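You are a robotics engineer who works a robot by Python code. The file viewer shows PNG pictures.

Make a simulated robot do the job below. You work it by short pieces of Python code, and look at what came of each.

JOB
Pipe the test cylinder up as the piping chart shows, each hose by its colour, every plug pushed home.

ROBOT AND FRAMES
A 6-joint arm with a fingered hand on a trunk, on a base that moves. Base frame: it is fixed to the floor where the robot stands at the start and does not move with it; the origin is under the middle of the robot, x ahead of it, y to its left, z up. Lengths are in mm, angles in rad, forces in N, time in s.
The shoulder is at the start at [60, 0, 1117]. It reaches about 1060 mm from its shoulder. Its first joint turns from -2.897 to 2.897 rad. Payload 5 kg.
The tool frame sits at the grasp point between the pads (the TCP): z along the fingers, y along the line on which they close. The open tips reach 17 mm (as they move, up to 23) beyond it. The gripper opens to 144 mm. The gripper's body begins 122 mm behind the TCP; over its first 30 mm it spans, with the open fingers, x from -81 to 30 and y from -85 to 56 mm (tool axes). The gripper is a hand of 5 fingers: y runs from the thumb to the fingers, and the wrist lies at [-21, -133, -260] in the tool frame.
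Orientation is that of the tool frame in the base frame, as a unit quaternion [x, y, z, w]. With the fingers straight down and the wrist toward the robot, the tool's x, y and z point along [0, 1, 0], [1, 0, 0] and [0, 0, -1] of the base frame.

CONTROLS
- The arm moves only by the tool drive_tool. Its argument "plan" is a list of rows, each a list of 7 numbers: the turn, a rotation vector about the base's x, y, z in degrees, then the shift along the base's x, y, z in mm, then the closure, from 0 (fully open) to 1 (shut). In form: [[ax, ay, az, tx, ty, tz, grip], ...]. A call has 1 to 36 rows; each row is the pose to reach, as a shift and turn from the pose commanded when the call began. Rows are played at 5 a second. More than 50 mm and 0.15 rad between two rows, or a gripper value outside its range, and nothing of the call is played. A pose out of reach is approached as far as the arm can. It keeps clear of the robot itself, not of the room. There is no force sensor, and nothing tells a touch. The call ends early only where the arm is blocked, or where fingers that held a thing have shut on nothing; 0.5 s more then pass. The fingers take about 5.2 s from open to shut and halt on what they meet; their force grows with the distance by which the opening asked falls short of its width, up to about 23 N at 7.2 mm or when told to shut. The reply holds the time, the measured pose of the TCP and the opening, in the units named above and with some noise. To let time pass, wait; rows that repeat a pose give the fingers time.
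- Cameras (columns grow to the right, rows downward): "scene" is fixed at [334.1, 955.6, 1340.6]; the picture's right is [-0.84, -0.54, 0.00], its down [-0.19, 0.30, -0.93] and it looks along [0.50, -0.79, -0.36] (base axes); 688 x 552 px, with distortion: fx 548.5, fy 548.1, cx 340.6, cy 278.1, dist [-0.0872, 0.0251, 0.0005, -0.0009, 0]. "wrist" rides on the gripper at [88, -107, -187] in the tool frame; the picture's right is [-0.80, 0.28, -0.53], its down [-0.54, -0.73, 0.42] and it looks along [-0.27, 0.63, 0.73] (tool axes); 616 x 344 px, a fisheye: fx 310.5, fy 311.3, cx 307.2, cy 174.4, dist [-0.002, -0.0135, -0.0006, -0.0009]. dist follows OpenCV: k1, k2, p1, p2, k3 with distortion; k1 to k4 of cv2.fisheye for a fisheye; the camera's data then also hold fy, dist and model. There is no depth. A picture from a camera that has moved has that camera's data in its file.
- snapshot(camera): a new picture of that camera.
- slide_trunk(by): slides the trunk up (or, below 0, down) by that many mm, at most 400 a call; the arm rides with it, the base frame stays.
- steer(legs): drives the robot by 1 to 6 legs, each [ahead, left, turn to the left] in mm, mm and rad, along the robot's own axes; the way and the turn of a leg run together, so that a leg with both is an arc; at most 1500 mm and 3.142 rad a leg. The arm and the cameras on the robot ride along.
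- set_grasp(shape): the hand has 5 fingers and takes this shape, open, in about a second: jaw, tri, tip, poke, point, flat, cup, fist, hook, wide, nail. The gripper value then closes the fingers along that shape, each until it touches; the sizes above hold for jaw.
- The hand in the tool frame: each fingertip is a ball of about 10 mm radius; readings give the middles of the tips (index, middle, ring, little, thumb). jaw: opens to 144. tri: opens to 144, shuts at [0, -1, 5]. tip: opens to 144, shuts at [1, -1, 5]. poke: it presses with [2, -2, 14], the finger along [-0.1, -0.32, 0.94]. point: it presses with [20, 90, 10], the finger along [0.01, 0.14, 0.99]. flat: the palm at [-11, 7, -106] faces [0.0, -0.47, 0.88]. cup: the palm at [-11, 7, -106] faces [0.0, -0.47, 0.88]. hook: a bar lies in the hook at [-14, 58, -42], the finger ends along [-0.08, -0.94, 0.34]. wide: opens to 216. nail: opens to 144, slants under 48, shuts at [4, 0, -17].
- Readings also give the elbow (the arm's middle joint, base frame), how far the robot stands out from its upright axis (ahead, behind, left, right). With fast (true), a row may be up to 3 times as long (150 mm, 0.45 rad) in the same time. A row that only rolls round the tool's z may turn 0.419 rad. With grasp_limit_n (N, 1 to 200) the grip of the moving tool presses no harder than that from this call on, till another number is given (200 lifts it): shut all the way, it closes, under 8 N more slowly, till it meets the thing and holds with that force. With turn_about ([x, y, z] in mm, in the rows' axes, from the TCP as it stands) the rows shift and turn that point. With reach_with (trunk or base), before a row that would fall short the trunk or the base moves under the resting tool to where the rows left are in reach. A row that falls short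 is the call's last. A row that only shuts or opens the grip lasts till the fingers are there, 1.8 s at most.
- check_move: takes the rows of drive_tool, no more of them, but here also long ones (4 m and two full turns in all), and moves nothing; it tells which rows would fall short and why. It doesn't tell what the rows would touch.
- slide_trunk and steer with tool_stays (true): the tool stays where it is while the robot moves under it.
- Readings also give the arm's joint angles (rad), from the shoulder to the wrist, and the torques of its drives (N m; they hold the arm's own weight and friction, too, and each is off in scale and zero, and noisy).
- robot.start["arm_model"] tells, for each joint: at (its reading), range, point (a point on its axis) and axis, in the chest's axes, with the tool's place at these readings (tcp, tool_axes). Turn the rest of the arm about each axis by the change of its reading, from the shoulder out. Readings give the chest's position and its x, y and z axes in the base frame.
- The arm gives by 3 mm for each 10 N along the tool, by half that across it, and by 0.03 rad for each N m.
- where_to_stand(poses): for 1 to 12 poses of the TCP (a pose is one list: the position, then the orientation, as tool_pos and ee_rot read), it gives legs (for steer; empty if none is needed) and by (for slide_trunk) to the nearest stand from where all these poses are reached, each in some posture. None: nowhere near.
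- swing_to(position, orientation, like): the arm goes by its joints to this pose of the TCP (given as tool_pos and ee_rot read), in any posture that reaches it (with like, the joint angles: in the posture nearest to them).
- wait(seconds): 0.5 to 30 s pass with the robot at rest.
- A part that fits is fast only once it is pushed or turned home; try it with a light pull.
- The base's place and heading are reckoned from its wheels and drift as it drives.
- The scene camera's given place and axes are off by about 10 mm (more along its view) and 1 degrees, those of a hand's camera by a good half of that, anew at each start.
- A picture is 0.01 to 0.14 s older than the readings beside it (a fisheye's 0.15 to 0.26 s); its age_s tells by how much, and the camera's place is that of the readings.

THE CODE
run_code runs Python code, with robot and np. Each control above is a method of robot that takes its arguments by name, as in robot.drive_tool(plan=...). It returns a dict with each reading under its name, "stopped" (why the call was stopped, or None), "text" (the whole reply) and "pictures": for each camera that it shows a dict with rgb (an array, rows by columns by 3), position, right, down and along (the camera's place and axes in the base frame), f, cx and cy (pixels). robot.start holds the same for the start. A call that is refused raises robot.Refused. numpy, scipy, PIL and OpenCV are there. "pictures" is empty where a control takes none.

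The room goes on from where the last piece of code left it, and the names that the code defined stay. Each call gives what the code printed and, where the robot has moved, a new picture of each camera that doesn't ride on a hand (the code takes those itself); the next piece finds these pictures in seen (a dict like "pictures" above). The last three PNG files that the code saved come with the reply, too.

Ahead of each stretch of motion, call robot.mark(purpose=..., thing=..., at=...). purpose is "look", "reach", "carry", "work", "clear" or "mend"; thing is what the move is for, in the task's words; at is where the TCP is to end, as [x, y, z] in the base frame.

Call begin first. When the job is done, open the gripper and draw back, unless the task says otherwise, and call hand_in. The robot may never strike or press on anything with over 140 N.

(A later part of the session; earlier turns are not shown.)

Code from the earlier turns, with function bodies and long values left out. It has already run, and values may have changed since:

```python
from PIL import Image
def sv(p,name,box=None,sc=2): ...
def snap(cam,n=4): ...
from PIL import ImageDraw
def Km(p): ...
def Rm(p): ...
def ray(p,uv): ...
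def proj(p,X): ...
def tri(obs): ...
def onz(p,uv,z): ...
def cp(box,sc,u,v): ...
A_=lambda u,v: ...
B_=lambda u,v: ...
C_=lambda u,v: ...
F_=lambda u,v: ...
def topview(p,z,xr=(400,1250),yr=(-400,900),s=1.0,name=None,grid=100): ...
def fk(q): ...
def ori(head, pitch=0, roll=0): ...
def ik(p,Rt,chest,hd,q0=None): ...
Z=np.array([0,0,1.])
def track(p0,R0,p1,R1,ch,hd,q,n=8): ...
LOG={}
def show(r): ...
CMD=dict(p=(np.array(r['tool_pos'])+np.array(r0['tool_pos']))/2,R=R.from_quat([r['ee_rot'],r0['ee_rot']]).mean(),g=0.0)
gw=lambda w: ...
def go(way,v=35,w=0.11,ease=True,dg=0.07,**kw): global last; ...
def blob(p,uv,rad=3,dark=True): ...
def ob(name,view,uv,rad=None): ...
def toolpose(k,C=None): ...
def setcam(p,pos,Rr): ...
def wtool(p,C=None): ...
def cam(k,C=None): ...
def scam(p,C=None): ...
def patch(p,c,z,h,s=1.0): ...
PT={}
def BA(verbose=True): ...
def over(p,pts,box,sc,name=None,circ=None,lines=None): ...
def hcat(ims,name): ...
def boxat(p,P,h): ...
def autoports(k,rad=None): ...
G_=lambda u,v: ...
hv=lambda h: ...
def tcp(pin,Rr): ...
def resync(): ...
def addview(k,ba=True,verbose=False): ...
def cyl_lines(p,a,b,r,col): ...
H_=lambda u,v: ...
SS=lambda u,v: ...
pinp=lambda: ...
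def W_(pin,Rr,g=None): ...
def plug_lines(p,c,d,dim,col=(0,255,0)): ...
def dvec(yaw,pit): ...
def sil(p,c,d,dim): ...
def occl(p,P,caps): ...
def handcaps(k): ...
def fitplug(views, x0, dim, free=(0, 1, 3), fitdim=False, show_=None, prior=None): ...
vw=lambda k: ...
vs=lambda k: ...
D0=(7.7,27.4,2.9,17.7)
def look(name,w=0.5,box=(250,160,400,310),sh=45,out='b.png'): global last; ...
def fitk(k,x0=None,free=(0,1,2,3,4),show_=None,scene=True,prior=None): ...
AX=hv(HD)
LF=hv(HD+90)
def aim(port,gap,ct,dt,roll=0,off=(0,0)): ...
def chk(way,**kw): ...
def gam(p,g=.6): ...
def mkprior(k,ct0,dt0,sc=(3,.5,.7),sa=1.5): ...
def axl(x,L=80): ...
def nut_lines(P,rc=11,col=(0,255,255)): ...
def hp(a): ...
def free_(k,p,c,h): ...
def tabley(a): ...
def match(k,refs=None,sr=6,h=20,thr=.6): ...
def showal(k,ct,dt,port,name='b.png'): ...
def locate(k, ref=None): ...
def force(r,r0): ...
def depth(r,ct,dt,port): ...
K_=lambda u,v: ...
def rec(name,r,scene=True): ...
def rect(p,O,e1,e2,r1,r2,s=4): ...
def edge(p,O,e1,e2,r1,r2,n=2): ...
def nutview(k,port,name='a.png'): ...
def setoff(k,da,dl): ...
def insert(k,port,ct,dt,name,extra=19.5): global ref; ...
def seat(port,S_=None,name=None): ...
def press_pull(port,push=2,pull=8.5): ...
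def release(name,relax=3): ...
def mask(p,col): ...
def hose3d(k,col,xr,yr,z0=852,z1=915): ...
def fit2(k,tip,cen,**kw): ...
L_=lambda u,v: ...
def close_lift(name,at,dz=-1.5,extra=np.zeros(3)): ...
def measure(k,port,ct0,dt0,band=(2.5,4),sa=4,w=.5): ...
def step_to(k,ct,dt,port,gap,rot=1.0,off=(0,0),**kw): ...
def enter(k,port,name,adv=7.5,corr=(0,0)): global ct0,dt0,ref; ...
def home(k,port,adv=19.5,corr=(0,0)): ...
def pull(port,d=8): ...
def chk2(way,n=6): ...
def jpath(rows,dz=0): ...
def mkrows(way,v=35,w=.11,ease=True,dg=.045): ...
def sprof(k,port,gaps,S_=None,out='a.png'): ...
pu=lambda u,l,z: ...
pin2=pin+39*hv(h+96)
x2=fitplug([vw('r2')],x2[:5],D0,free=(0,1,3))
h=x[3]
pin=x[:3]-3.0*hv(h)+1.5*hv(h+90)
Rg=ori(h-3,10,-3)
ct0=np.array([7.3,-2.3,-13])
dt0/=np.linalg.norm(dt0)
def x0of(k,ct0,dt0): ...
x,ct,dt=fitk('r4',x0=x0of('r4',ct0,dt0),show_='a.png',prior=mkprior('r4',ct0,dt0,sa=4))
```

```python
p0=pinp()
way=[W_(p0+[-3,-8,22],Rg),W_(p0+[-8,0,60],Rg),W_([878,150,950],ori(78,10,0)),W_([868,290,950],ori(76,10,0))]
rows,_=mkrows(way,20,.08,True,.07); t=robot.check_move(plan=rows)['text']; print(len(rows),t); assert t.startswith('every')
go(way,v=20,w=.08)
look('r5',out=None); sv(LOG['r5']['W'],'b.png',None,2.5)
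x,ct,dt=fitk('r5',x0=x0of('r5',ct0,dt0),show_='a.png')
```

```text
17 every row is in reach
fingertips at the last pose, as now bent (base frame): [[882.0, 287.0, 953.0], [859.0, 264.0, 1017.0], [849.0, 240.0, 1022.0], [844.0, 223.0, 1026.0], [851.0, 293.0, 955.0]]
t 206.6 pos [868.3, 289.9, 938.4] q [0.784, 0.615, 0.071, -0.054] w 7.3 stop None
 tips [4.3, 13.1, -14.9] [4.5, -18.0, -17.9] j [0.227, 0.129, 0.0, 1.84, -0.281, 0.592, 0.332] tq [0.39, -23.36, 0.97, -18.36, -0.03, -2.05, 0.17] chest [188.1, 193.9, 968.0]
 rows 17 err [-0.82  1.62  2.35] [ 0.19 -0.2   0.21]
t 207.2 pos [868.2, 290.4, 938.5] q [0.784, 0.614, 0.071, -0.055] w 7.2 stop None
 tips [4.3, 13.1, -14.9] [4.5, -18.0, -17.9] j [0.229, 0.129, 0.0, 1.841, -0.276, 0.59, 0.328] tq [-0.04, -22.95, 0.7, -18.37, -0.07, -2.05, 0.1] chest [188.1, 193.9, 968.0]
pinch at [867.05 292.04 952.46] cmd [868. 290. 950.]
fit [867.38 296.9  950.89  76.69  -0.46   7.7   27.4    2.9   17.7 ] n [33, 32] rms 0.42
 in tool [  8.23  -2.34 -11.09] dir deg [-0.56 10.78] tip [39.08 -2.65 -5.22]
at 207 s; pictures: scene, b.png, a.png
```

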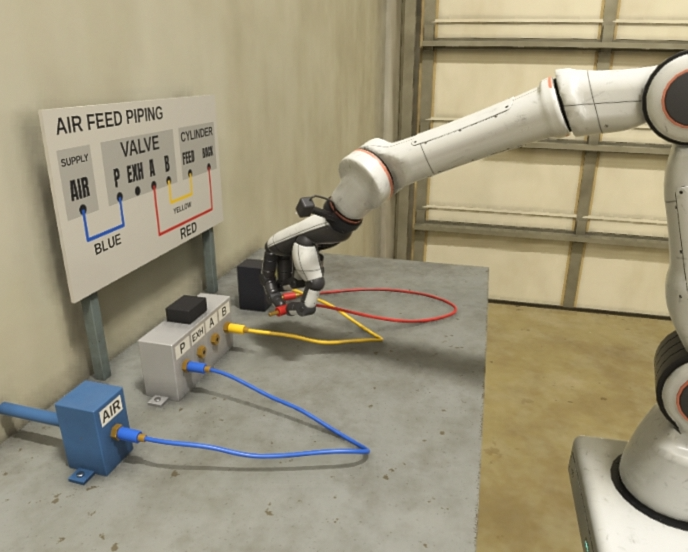

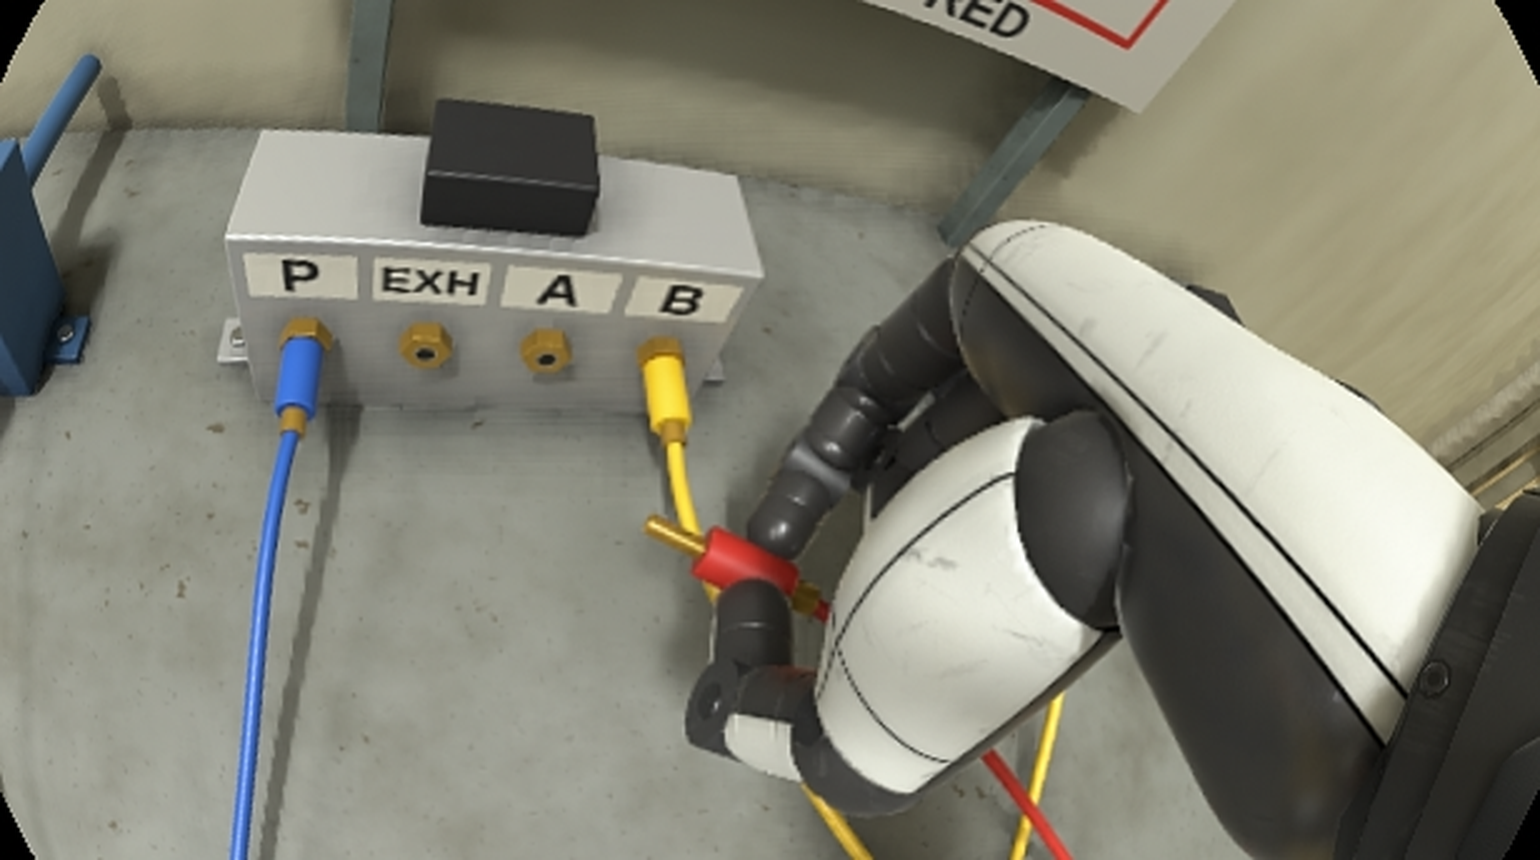

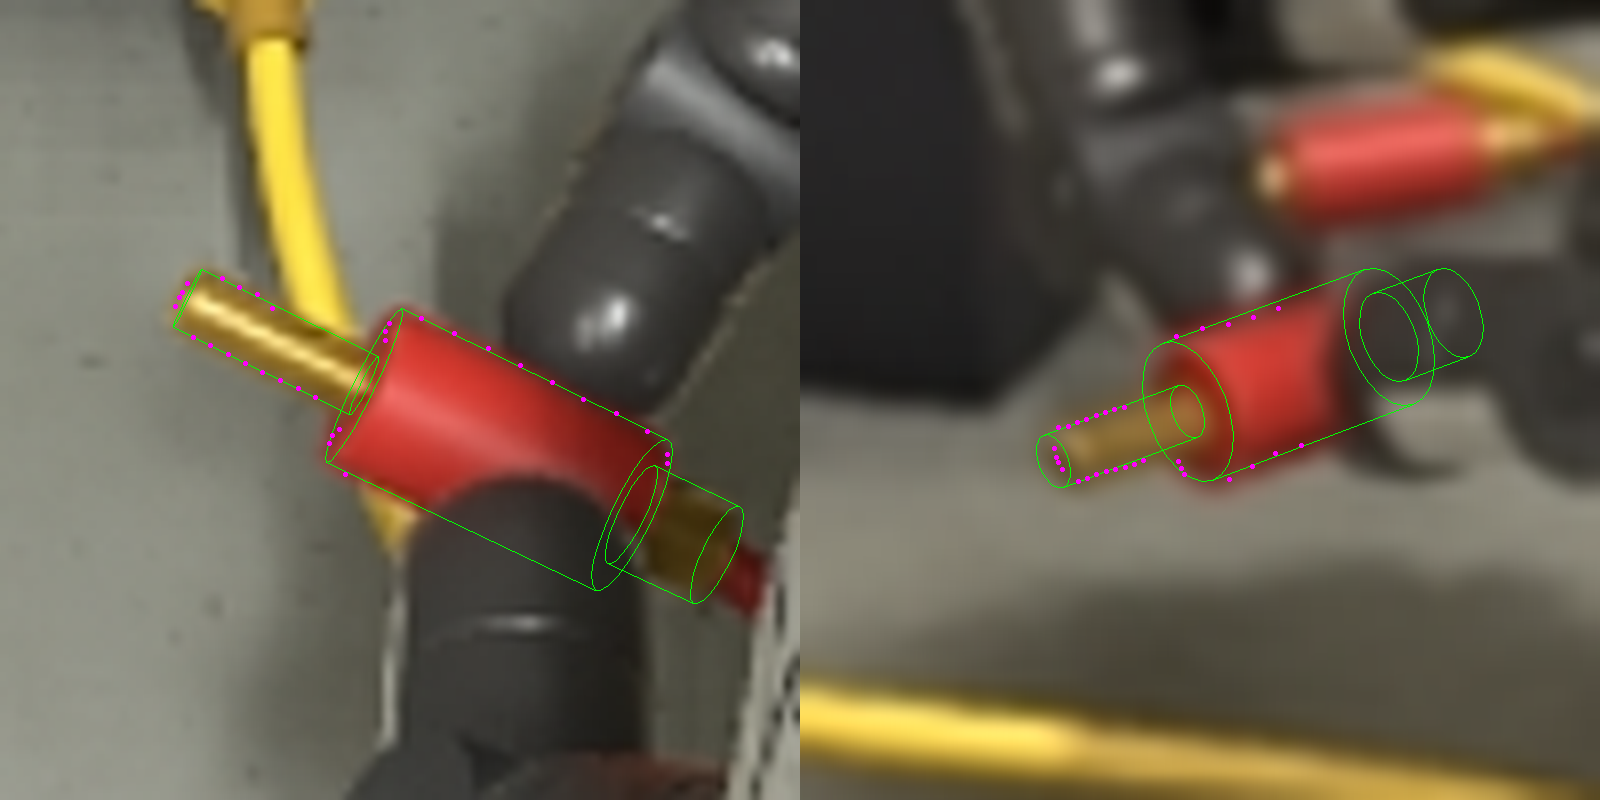

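```python
S=snap('scene',12); sv(gam(S,.8),'a.png',(220,240,480,360),7)
c=scam(S); print(onz(c,(290,295),858.2))
for uv in [(325,291),(350,289),(380,289),(410,293),(440,300),(455,309),(450,317),(420,321),(390,320)]: print(uv,onz(c,uv,853.5))
print(LOG['r5']['r']['joint torques'])
```

```text
[1033.52   64.32  858.2 ]
(325, 291) [986.99  -7.52 853.5 ]
(350, 289) [944.72 -49.19 853.5 ]
(380, 289) [885.6  -86.85 853.5 ]
(410, 293) [ 815.58 -102.2   853.5 ]
(440, 300) [ 740.96 -100.85  853.5 ]
(455, 309) [694.17 -71.98 853.5 ]
(450, 317) [687.86 -27.59 853.5 ]
(420, 321) [732.62  23.61 853.5 ]
(390, 320) [786.72  52.11 853.5 ]
[-0.04, -22.95, 0.7, -18.37, -0.07, -2.05, 0.1]
at 207 s; pictures: a.png
```

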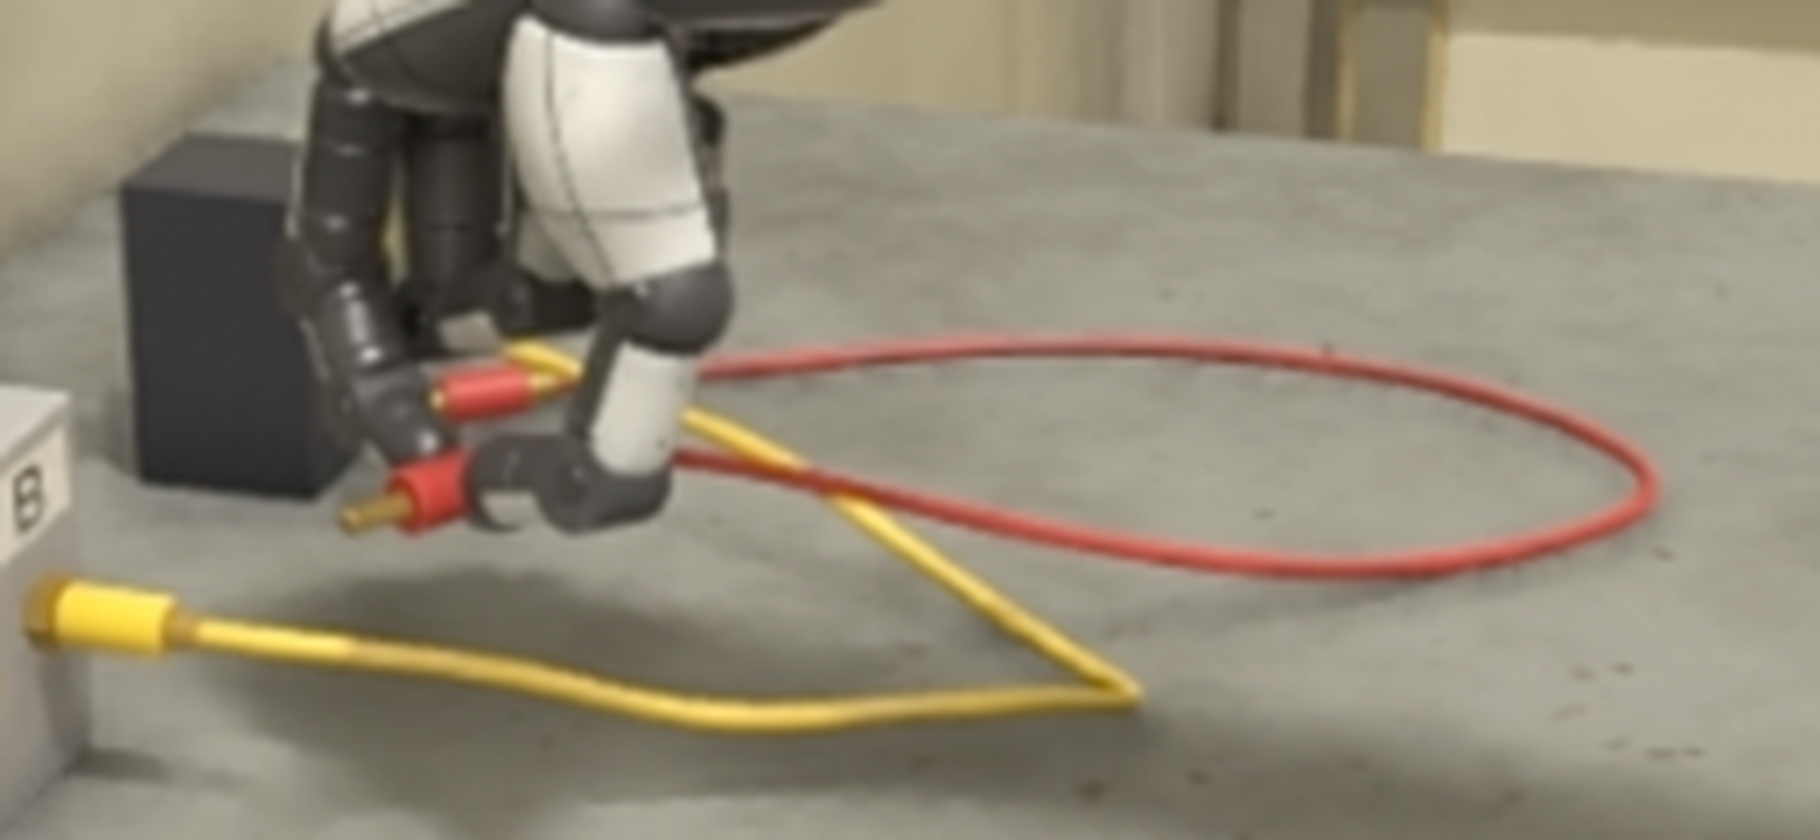

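```python
ct0=np.array([8.1,-2.5,-12.8]); dt0=np.array([.983,-.02,.182]); dt0/=np.linalg.norm(dt0)
p,Rr=aim('A',14,ct0,dt0,-15,off=(0,-1.0))
way=[W_(pu(900,50,940),ori(45,10,-8)),(p-55*AX+14*Z,Rr,None),(p-22*AX+2*Z,Rr,None),(p,Rr,None)]
rows,_=mkrows(way,13,.075,True,.07); t=robot.check_move(plan=rows)['text']; print(len(rows),t); assert t.startswith('every')
go(way,v=13,w=.075)
look('a1',out=None); sv(LOG['a1']['W'],'c.png',None,2.5)
x,ct,dt=fitk('a1',x0=x0of('a1',ct0,dt0),show_='a.png',prior=mkprior('a1',ct0,dt0,sa=np.array([5,1.])))
e=showal('a1',ct,dt,'A')
```

```text
22 every row is in reach
fingertips at the last pose, as now bent (base frame): [[913.0, 342.0, 905.0], [877.0, 365.0, 964.0], [851.0, 362.0, 967.0], [833.0, 360.0, 971.0], [904.0, 371.0, 900.0]]
t 212.4 pos [909.3, 349.5, 887.4] q [0.976, 0.15, 0.111, 0.116] w 7.0 stop None
 tips [3.7, 13.8, -15.8] [3.0, -16.5, -18.3] j [-0.192, 0.606, 0.0, 1.407, -1.436, 1.6, 1.709] tq [0.49, -31.89, 0.58, -16.36, -2.57, -0.22, 0.07] chest [189.7, 194.6, 967.6]
 rows 22 err [-0.6   0.46  1.5 ] [-0.13 -0.09  0.04]
t 212.9 pos [909.2, 349.6, 887.4] q [0.976, 0.15, 0.111, 0.116] w 7.0 stop None
 tips [3.7, 13.8, -15.8] [3.0, -16.5, -18.3] j [-0.192, 0.606, 0.0, 1.407, -1.436, 1.6, 1.709] tq [-0.26, -31.8, 0.19, -15.62, -2.73, -0.12, 0.09] chest [189.7, 194.6, 967.6]
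pinch at [908.94 354.79 900.51] cmd [909.67 354.22 899.01]
fit [913.42 356.92 899.55  17.94  -0.15   7.7   27.4    2.9   17.7 ] n [36, 2] rms 0.53
 in tool [  8.46  -2.53 -11.87] dir deg [-1.92 10.51] tip [39.32 -3.58 -6.14]
tip-port: along -14.0 left 1.0 up -0.4; yaw 0.7 pitch -0.2
at 213 s; pictures: scene, c.png, a.png, b.png
```

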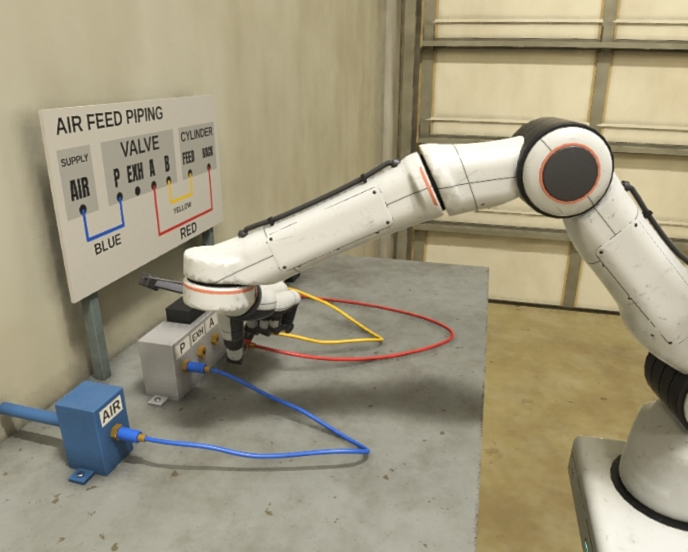

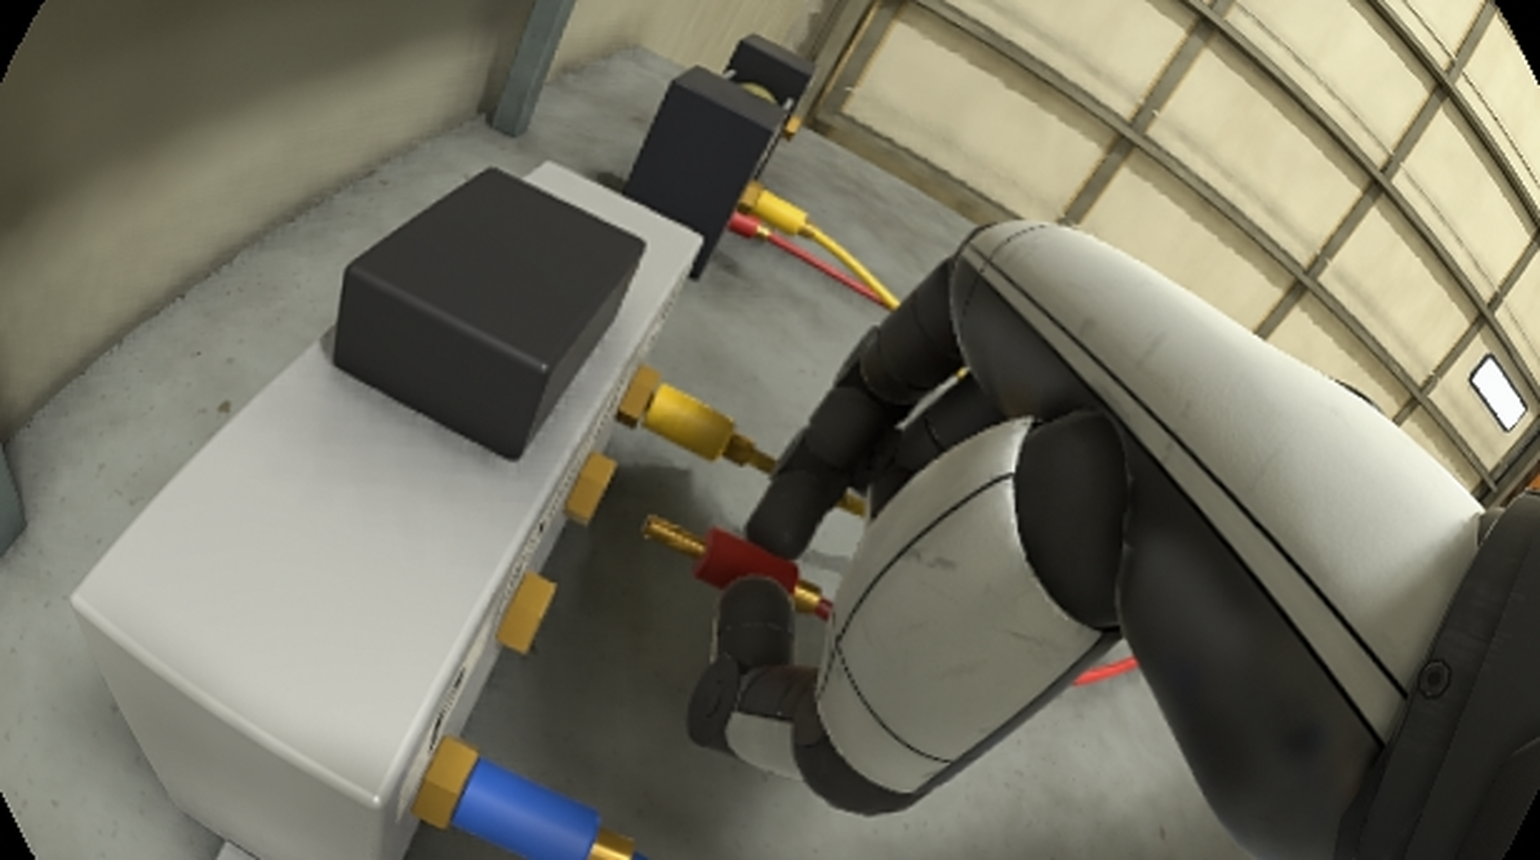

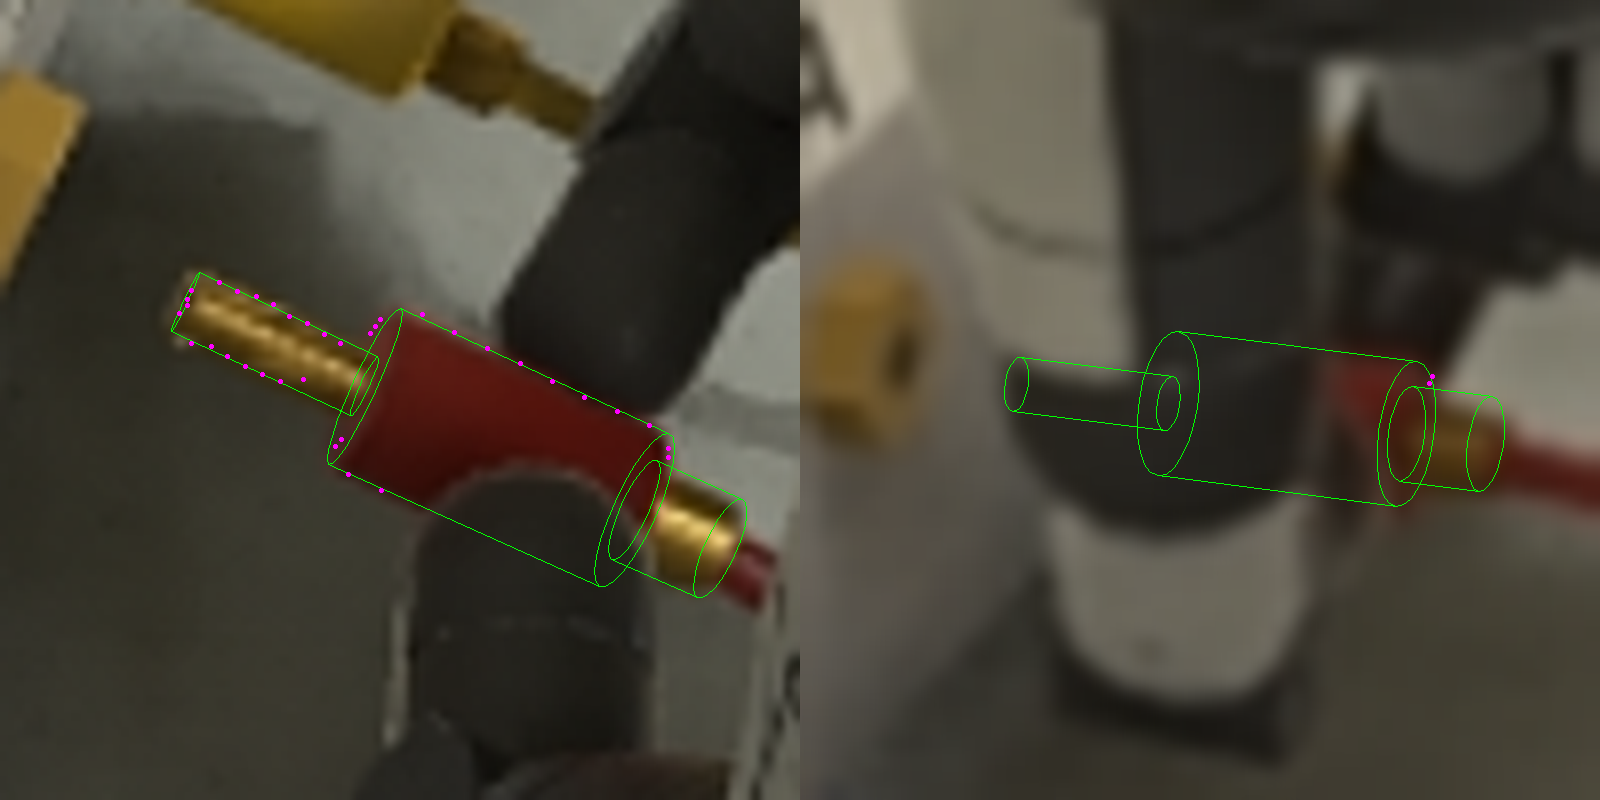

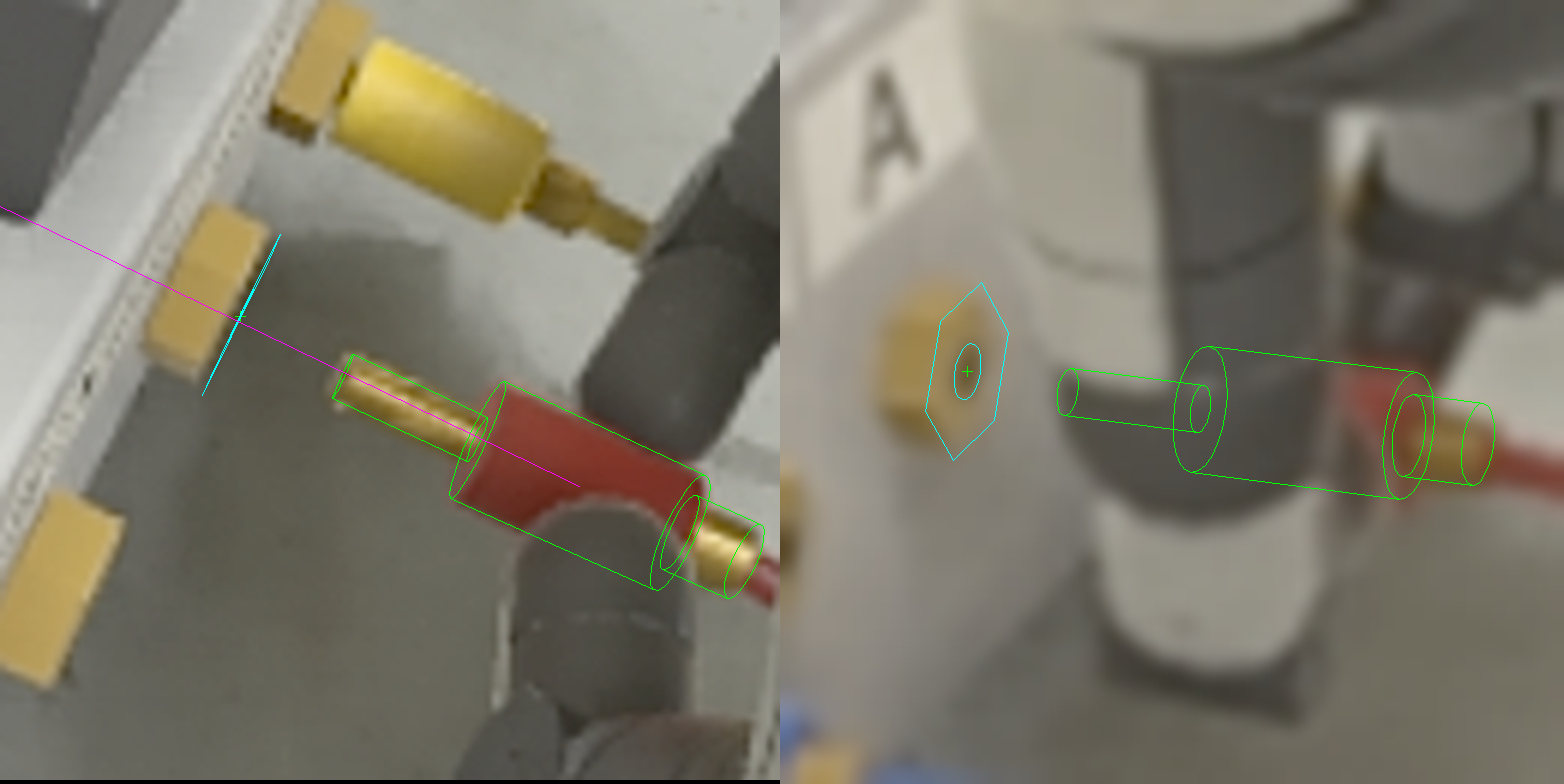

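```python
c=cam('a1'); c2=dict(c); c2['rgb']=snap('wrist',16)['rgb']
def side(c,P,r1=(-14,46),r2=(-15,15),s=14,g=.7,marks=(0,27.4)):
    v=c['position']-P; n=np.cross(AX,v); n/=np.linalg.norm(n); n*=np.sign(n[2])
    im,a,b=rect(gam(c,g),P,-AX,-n,r1,r2,s); I=Image.fromarray(np.clip(im,0,255).astype(np.uint8)); d=ImageDraw.Draw(I)
    for o in marks: d.line([(o-r1[0])*s,0,(o-r1[0])*s,30],fill=(0,255,0))
    return I
ims=[side(c2,PT[k]) for k in ('P','A','B','FEED')]
I=Image.new('RGB',(1680,840))
for i,m in enumerate(ims): I.paste(m,((i%2)*840,(i//2)*420))
I.save('a.png'); print(c['position']@AX,c['position']@LF,c['position'][2])
print([k for k in LOG])
```

```text
1021.1548459589077 225.94591656587065 1057.6344545750346
['st', 'tr', 'bl1', '0', 'bl2', 'bl3', 'bl4', 'bl5', 'bl6', 'bl7', 'bl8', 'bl9', 'bl10', 'bl11', 'bl12', 'y1', 'y2', 'y3', 'y4', 'y5', 'y6', 'y7', 'y8', 'y9', 'y10', 'z1', 'z2', 'z3', 'z4', 'z5', 'z6', 'z7', 'z8', 'z9', 'z10', 'z11', 'br1', 'br2', 'br3', 'br4', 'br5', 'br6', 'br7', 'br8', 'br9', 'br10', 'br11', 'br12', 'br13', 'br14', 'br15', 'br16', 'br17', 'h1', 'h2', 'h3', 'h4', 'h5', 'bb1', 'bb2', 'bb3', 'air1', 'air2', 'air3', 'air4', 'air5', 'r1', 'r2', 'r3', 'r4', 'r5', 'a1']
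at 213 s; pictures: a.png
```

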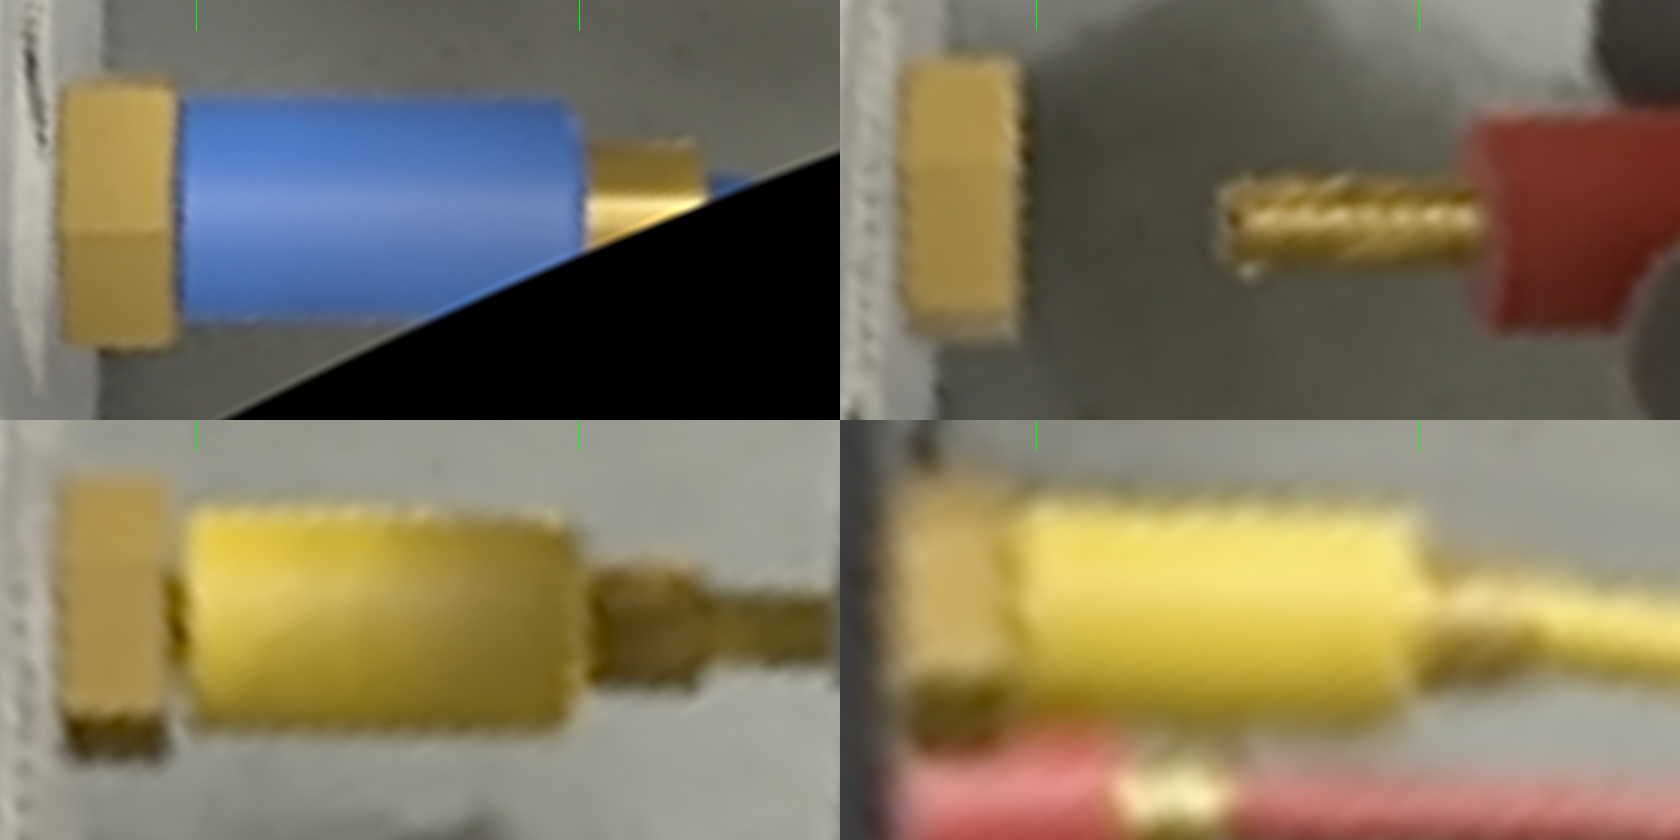

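```python
def nrm(c,P):
    v=c['position']-P; n=np.cross(AX,v); n/=np.linalg.norm(n); return n*np.sign(n[2])
PT['EXH']=PT.get('EXH',(PT['A']+PT['P'])/2)
for k in ('P','EXH','A','B','FEED'):
    n=nrm(c2,PT[k]); print(k,PT[k]@AX,PT[k]@LF,PT[k][2],'n',n@LF,n[2])
    for band in ((4,6.5),(-6.5,-4),(-1.5,1.5)):
        print('  ',band,sorted(edge(c2,PT[k],-AX,n,(-12,40),band,n=5)))
    print('   nut across',sorted(edge(c2,PT[k],n,AX,(-14,14),(2.5,5),n=3)))
    for g in (5,22): print('   body across',g,sorted(edge(c2,PT[k],n,-AX,(-14,14),(g-3,g+3),n=2)))
n=nrm(c2,PT['A'])
for g in (18,22,27,35,39): print('red across',g,sorted(edge(c2,PT['A'],n,-AX,(-14,14),(g-2,g+2),n=4)))
```

```text
P 1022.9562226260849 166.04760652264167 899.9754258858814 n -0.93480744243537 0.3551549599364237
   (4, 6.5) [(-11.5, 114), (-10.1, 93), (-1.6, 109), (27.5, 43), (35.6, 10)]
   (-6.5, -4) [(-10.1, 67), (-0.9, 76), (21.2, 24), (23.2, 23), (24.4, 25)]
   (-1.5, 1.5) [(-10.4, 97), (-0.9, 126), (27.9, 141), (33.3, 33), (36.1, 72)]
   nut across [(-9.8, 70), (-1.5, 40), (8.7, 60)]
   body across 5 [(-7.9, 41), (8.0, 37)]
   body across 22 [(-6.2, 50), (-4.9, 56)]
EXH 1023.2396202419461 118.02608877785617 899.8571744169195 n -0.825387824320953 0.5645661515382618
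   (4, 6.5) [(-10.1, 68), (-5.9, 2), (-2.6, 20), (-1.3, 90), (-0.0, 9)]
   (-6.5, -4) [(-10.1, 45), (-5.5, 2), (-1.3, 81), (-0.1, 19), (29.3, 2)]
   (-1.5, 1.5) [(-10.5, 62), (-5.3, 4), (-1.3, 74), (16.3, 3), (38.4, 3)]
   nut across [(-8.6, 66), (1.6, 4), (10.1, 103)]
   body across 5 [(-3.3, 2), (6.5, 2)]
   body across 22 [(-1.0, 1), (7.5, 1)]
A 1023.5066405387809 70.2901711584772 899.8699977204403 n -0.7118481300873739 0.7023334248710575
   (4, 6.5) [(-10.2, 42), (-9.0, 21), (-2.5, 21), (-1.3, 120), (31.0, 14)]
   (-6.5, -4) [(-10.2, 60), (-9.0, 22), (-1.3, 65), (14.6, 22), (33.4, 21)]
   (-1.5, 1.5) [(-10.2, 50), (-1.4, 73), (12.9, 40), (14.8, 44), (31.3, 31)]
   nut across [(-9.3, 33), (-7.1, 25), (10.7, 47)]
   body across 5 [(5.8, 2), (11.5, 7)]
   body across 22 [(-1.2, 71), (0.2, 84)]
B 1023.5890264245152 22.3606615137833 899.9331352505604 n -0.6123842280378557 0.7905602805924918
   (4, 6.5) [(-10.6, 42), (-0.7, 59), (14.3, 13), (27.3, 32), (36.9, 13)]
   (-6.5, -4) [(-10.1, 69), (-2.0, 27), (-0.5, 31), (26.6, 51), (35.8, 24)]
   (-1.5, 1.5) [(-10.3, 62), (-8.9, 20), (-2.1, 71), (-0.6, 102), (28.1, 39)]
   nut across [(-9.4, 67), (-5.9, 69), (10.9, 21)]
   body across 5 [(-7.5, 50), (8.7, 47)]
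   body across 22 [(-7.5, 54), (7.9, 47)]
FEED 1024.9665712292426 -185.59324504763782 899.6167334586984 n -0.35845224767201567 0.9335480631113108
   (4, 6.5) [(-10.1, 52), (-3.2, 20), (-0.9, 40), (27.2, 47), (31.2, 7)]
   (-6.5, -4) [(-10.9, 20), (-8.9, 18), (-2.3, 16), (26.0, 21), (32.5, 7)]
   (-1.5, 1.5) [(-10.6, 42), (-2.5, 22), (-0.5, 28), (27.9, 19), (36.1, 29)]
   nut across [(-13.0, 32), (-9.3, 56), (-3.3, 52)]
   body across 5 [(-13.4, 43), (8.6, 51)]
   body across 22 [(-7.6, 26), (8.2, 48)]
red across 18 [(-3.8, 11), (-1.4, 83), (0.1, 75), (2.1, 51)]
red across 22 [(-3.3, 21), (-1.2, 74), (0.2, 93), (2.5, 39)]
red across 27 [(-2.6, 32), (-1.1, 64), (0.2, 89), (2.3, 20)]
red across 35 [(-8.8, 31), (6.7, 50), (9.9, 20), (12.8, 7)]
red across 39 [(-8.7, 30), (6.7, 44), (8.0, 15), (12.4, 9)]
at 213 s; pictures: none, as the robot has not moved
```

```python
go([(CMD['p']+11.5*AX-1.3*LF+.8*Z,None,None)],v=4)
ct0=np.array([8.5,-2.8,-12.3]); dt0=dt.copy()
def measA(k,port='A',w=.5):
    look(k,w=w,out=None); LOG[k]['W']['rgb']=snap('wrist',12)['rgb']; c=cam(k)
    for q in ('EXH','A','B'):
        n=nrm(c,PT[q]); print(q,'nut across',sorted(edge(c,PT[q],n,AX,(-14,14),(2,4),n=3)))
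    for q in ('P','B'):
        n=nrm(c,PT[q]); print(q,'body across',sorted(edge(c,PT[q],n,-AX,(-12,12),(2,7),n=2)))
    x,ct,dt=fitk(k,x0=x0of(k,ct0,dt0),scene=False,prior=mkprior(k,ct0,dt0,sc=(3,.4,.2),sa=np.array([5,.6])))
    e=showal(k,ct,dt,port); n=nrm(c,PT[port]); print('tip along n',e@n)
    side(c,PT[port],s=24).save('a.png'); return ct,dt,e
ct,dt,e=measA('a2')
sprof('a2','A',[47,48,49,50,56,58],snap('scene',12),out='c.png')
```

```text
t 213.9 pos [921.2, 351.6, 888.7] q [0.976, 0.149, 0.111, 0.116] w 7.0 stop None
 tips [3.7, 13.8, -15.8] [3.0, -16.5, -18.3] j [-0.183, 0.637, 0.0, 1.351, -1.438, 1.613, 1.679] tq [-0.22, -33.42, 1.13, -15.15, -2.71, -0.26, 0.14] chest [189.8, 194.6, 967.6]
 rows 3 err [-0.07  0.4   2.  ] [-0.12 -0.1  -0.07]
t 214.5 pos [921.1, 351.7, 888.6] q [0.976, 0.15, 0.111, 0.116] w 7.0 stop None
 tips [3.7, 13.8, -15.8] [3.0, -16.5, -18.3] j [-0.183, 0.637, 0.0, 1.353, -1.438, 1.611, 1.682] tq [0.69, -32.23, 0.8, -15.5, -2.73, -0.23, 0.21] chest [189.8, 194.6, 967.6]
pinch at [920.85 356.9  901.71] cmd [921.04 356.38 899.81]
EXH nut across [(-9.2, 74), (9.6, 106), (10.8, 15)]
A nut across [(-9.8, 26), (-7.8, 33), (10.3, 69)]
B nut across [(-10.0, 50), (-6.5, 41), (10.5, 26)]
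P body across [(-5.8, 61), (7.8, 44)]
B body across [(-7.8, 49), (7.8, 35)]
fit [925.36 359.44 901.1   17.88  -0.15   7.7   27.4    2.9   17.7 ] n [32] rms 0.59
 in tool [  8.69  -2.82 -12.28] dir deg [-1.85 10.49] tip [39.55 -3.83 -6.56]
tip-port: along -1.8 left -0.2 up 1.1; yaw 0.7 pitch -0.1
tip along n 0.9336944136210465
gap 47 edges -5.85 8.60 mid 1.38 w 14.45 5 -8
gap 48 edges -5.80 8.75 mid 1.48 w 14.55 5 -8
gap 49 edges -5.85 8.65 mid 1.40 w 14.50 5 -7
gap 50 edges -5.70 8.45 mid 1.38 w 14.15 5 -6
gap 56 edges -2.90 4.20 mid 0.65 w 7.10 7 -7
gap 58 edges -3.00 3.70 mid 0.35 w 6.70 7 -6
n -0.49516224156505556 0.8688005263167545
at 214 s; pictures: scene, b.png, a.png, c.png
```

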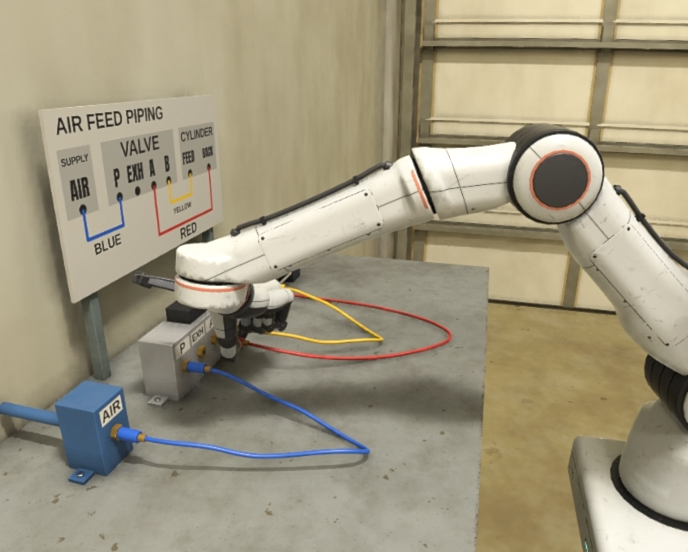

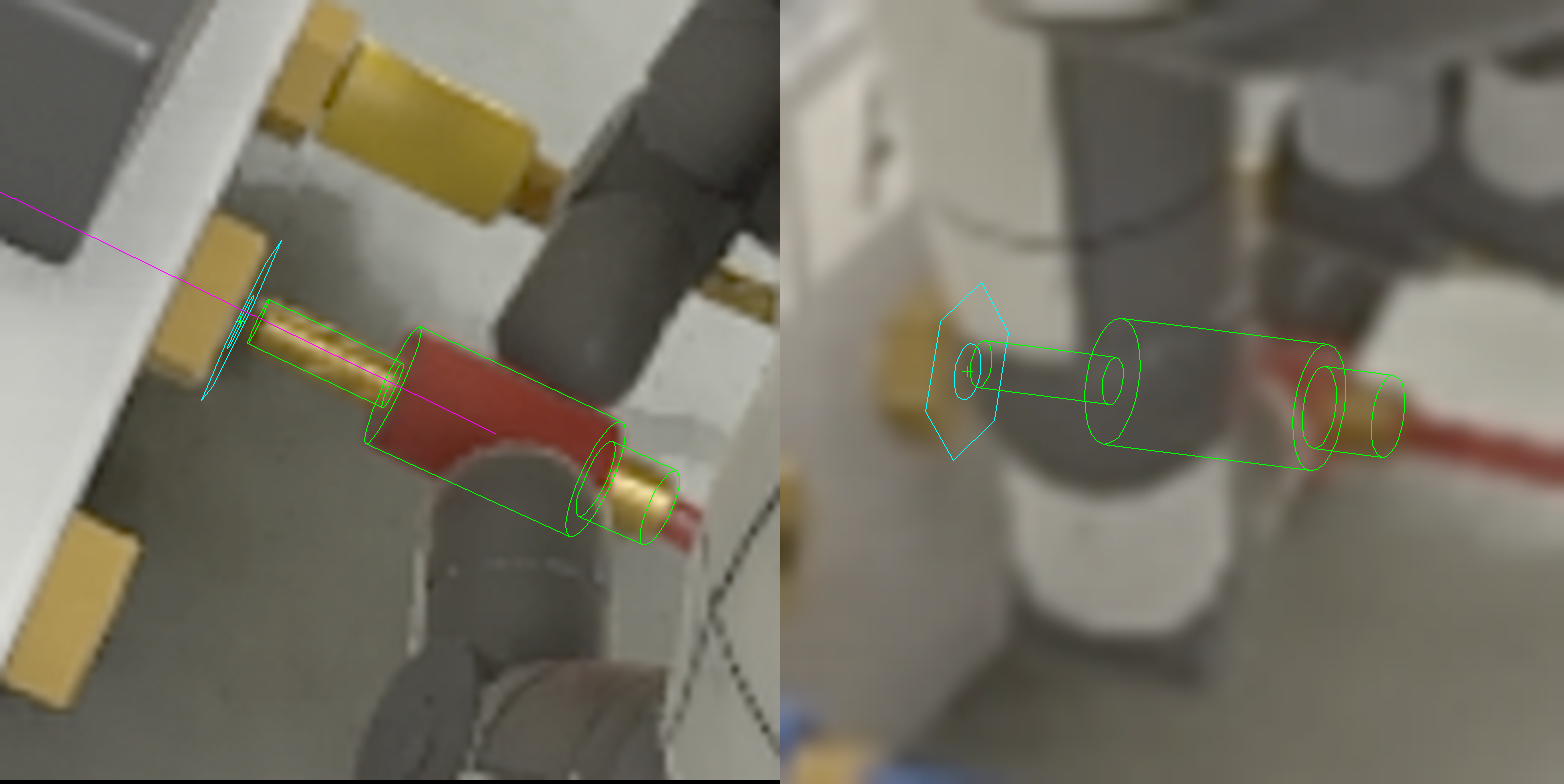

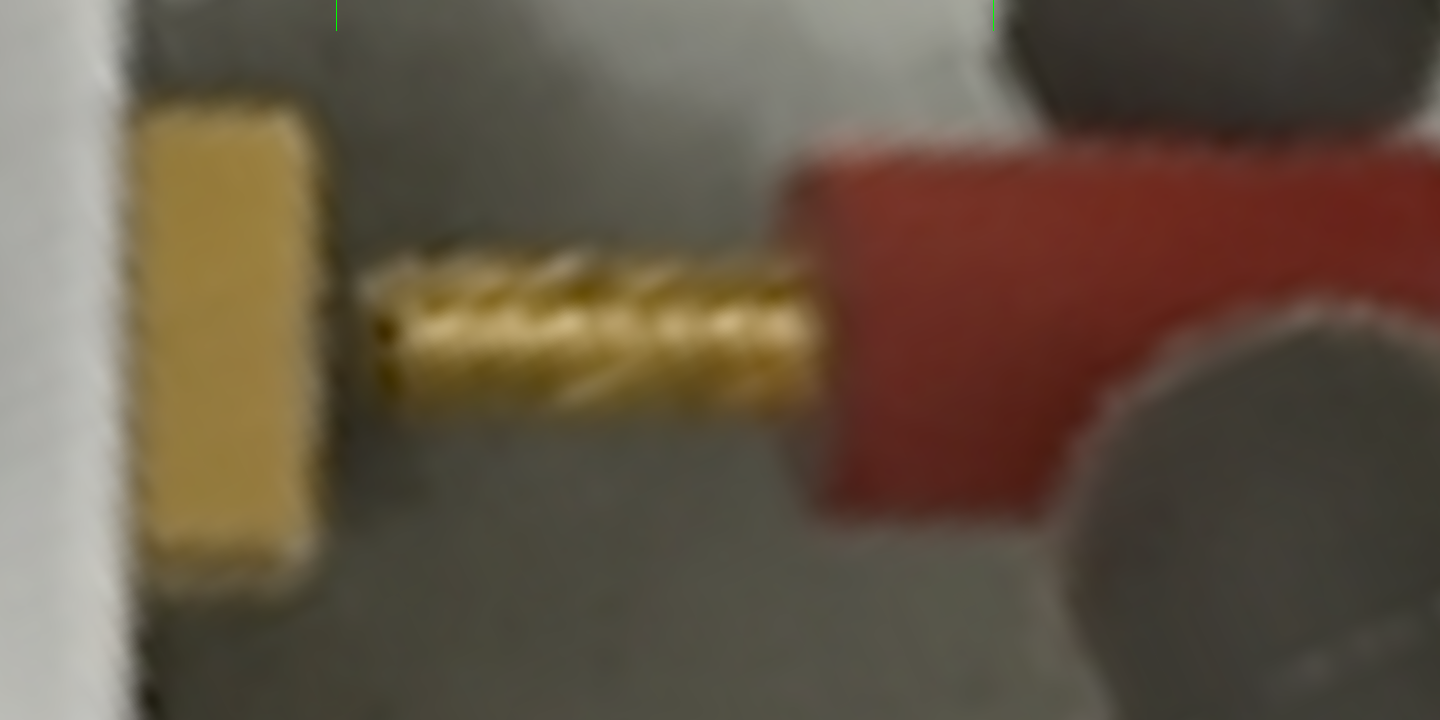

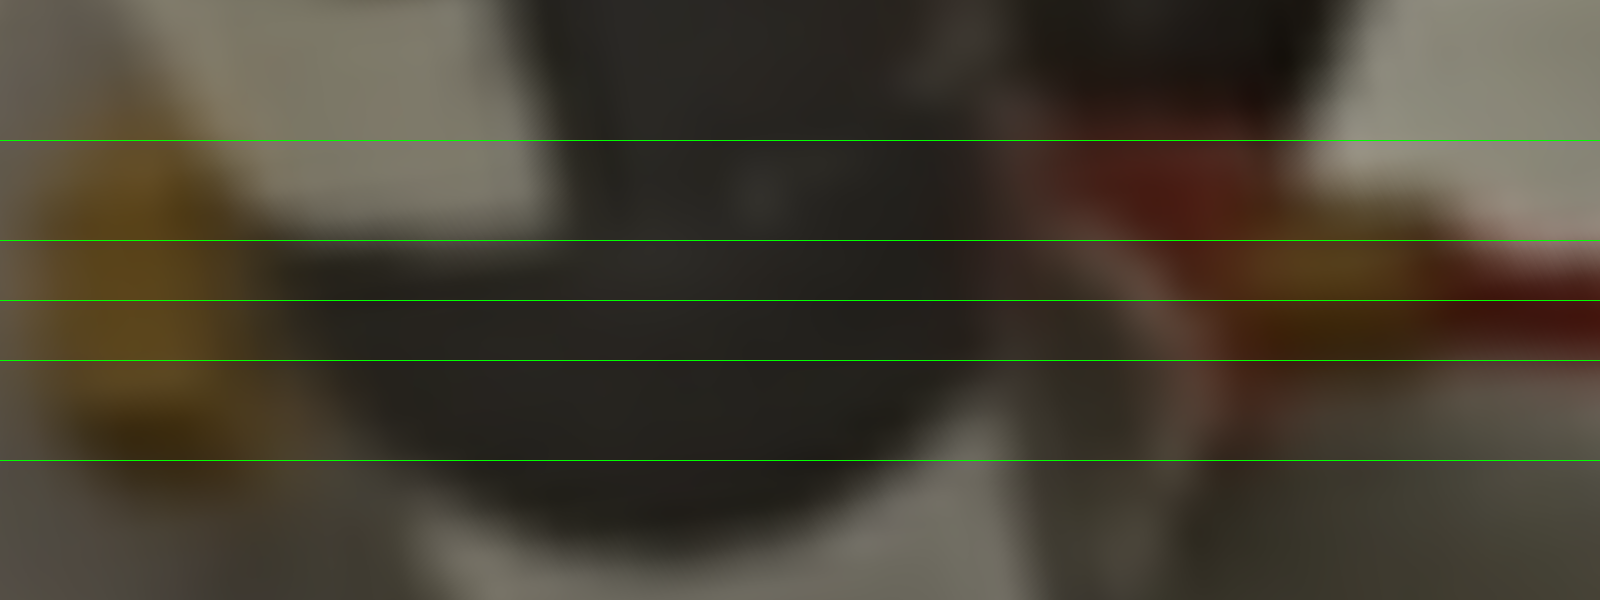

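```python
enter('a3','A','red plug into valve port A',adv=6.5,corr=(.35,-.3))
side(cam('a3'),PT['A'],s=20).save('a.png')
```

```text
t 215.3 pos [926.8, 352.6, 887.2] q [0.976, 0.149, 0.111, 0.116] w 7.0 stop None
 tips [4.5, 13.0, -14.3] [3.0, -16.5, -18.3] j [-0.183, 0.656, 0.0, 1.323, -1.44, 1.62, 1.669] tq [-0.89, -32.04, 1.03, -15.98, -2.66, -0.58, 0.07] chest [189.8, 194.6, 967.6]
 rows 3 err [-0.58 -0.86  0.8 ] [-0.12 -0.1  -0.07]
F [0.96 2.04 0.29] [ 3.87 -1.06 -0.24]
pinch at [926.55 357.8  900.31] cmd [927.14 358.64 899.51]
tip-port: along 3.9 left -1.1 up -0.2; yaw 0.6 pitch -0.1
at 215 s; pictures: scene, b.png, a.png
```

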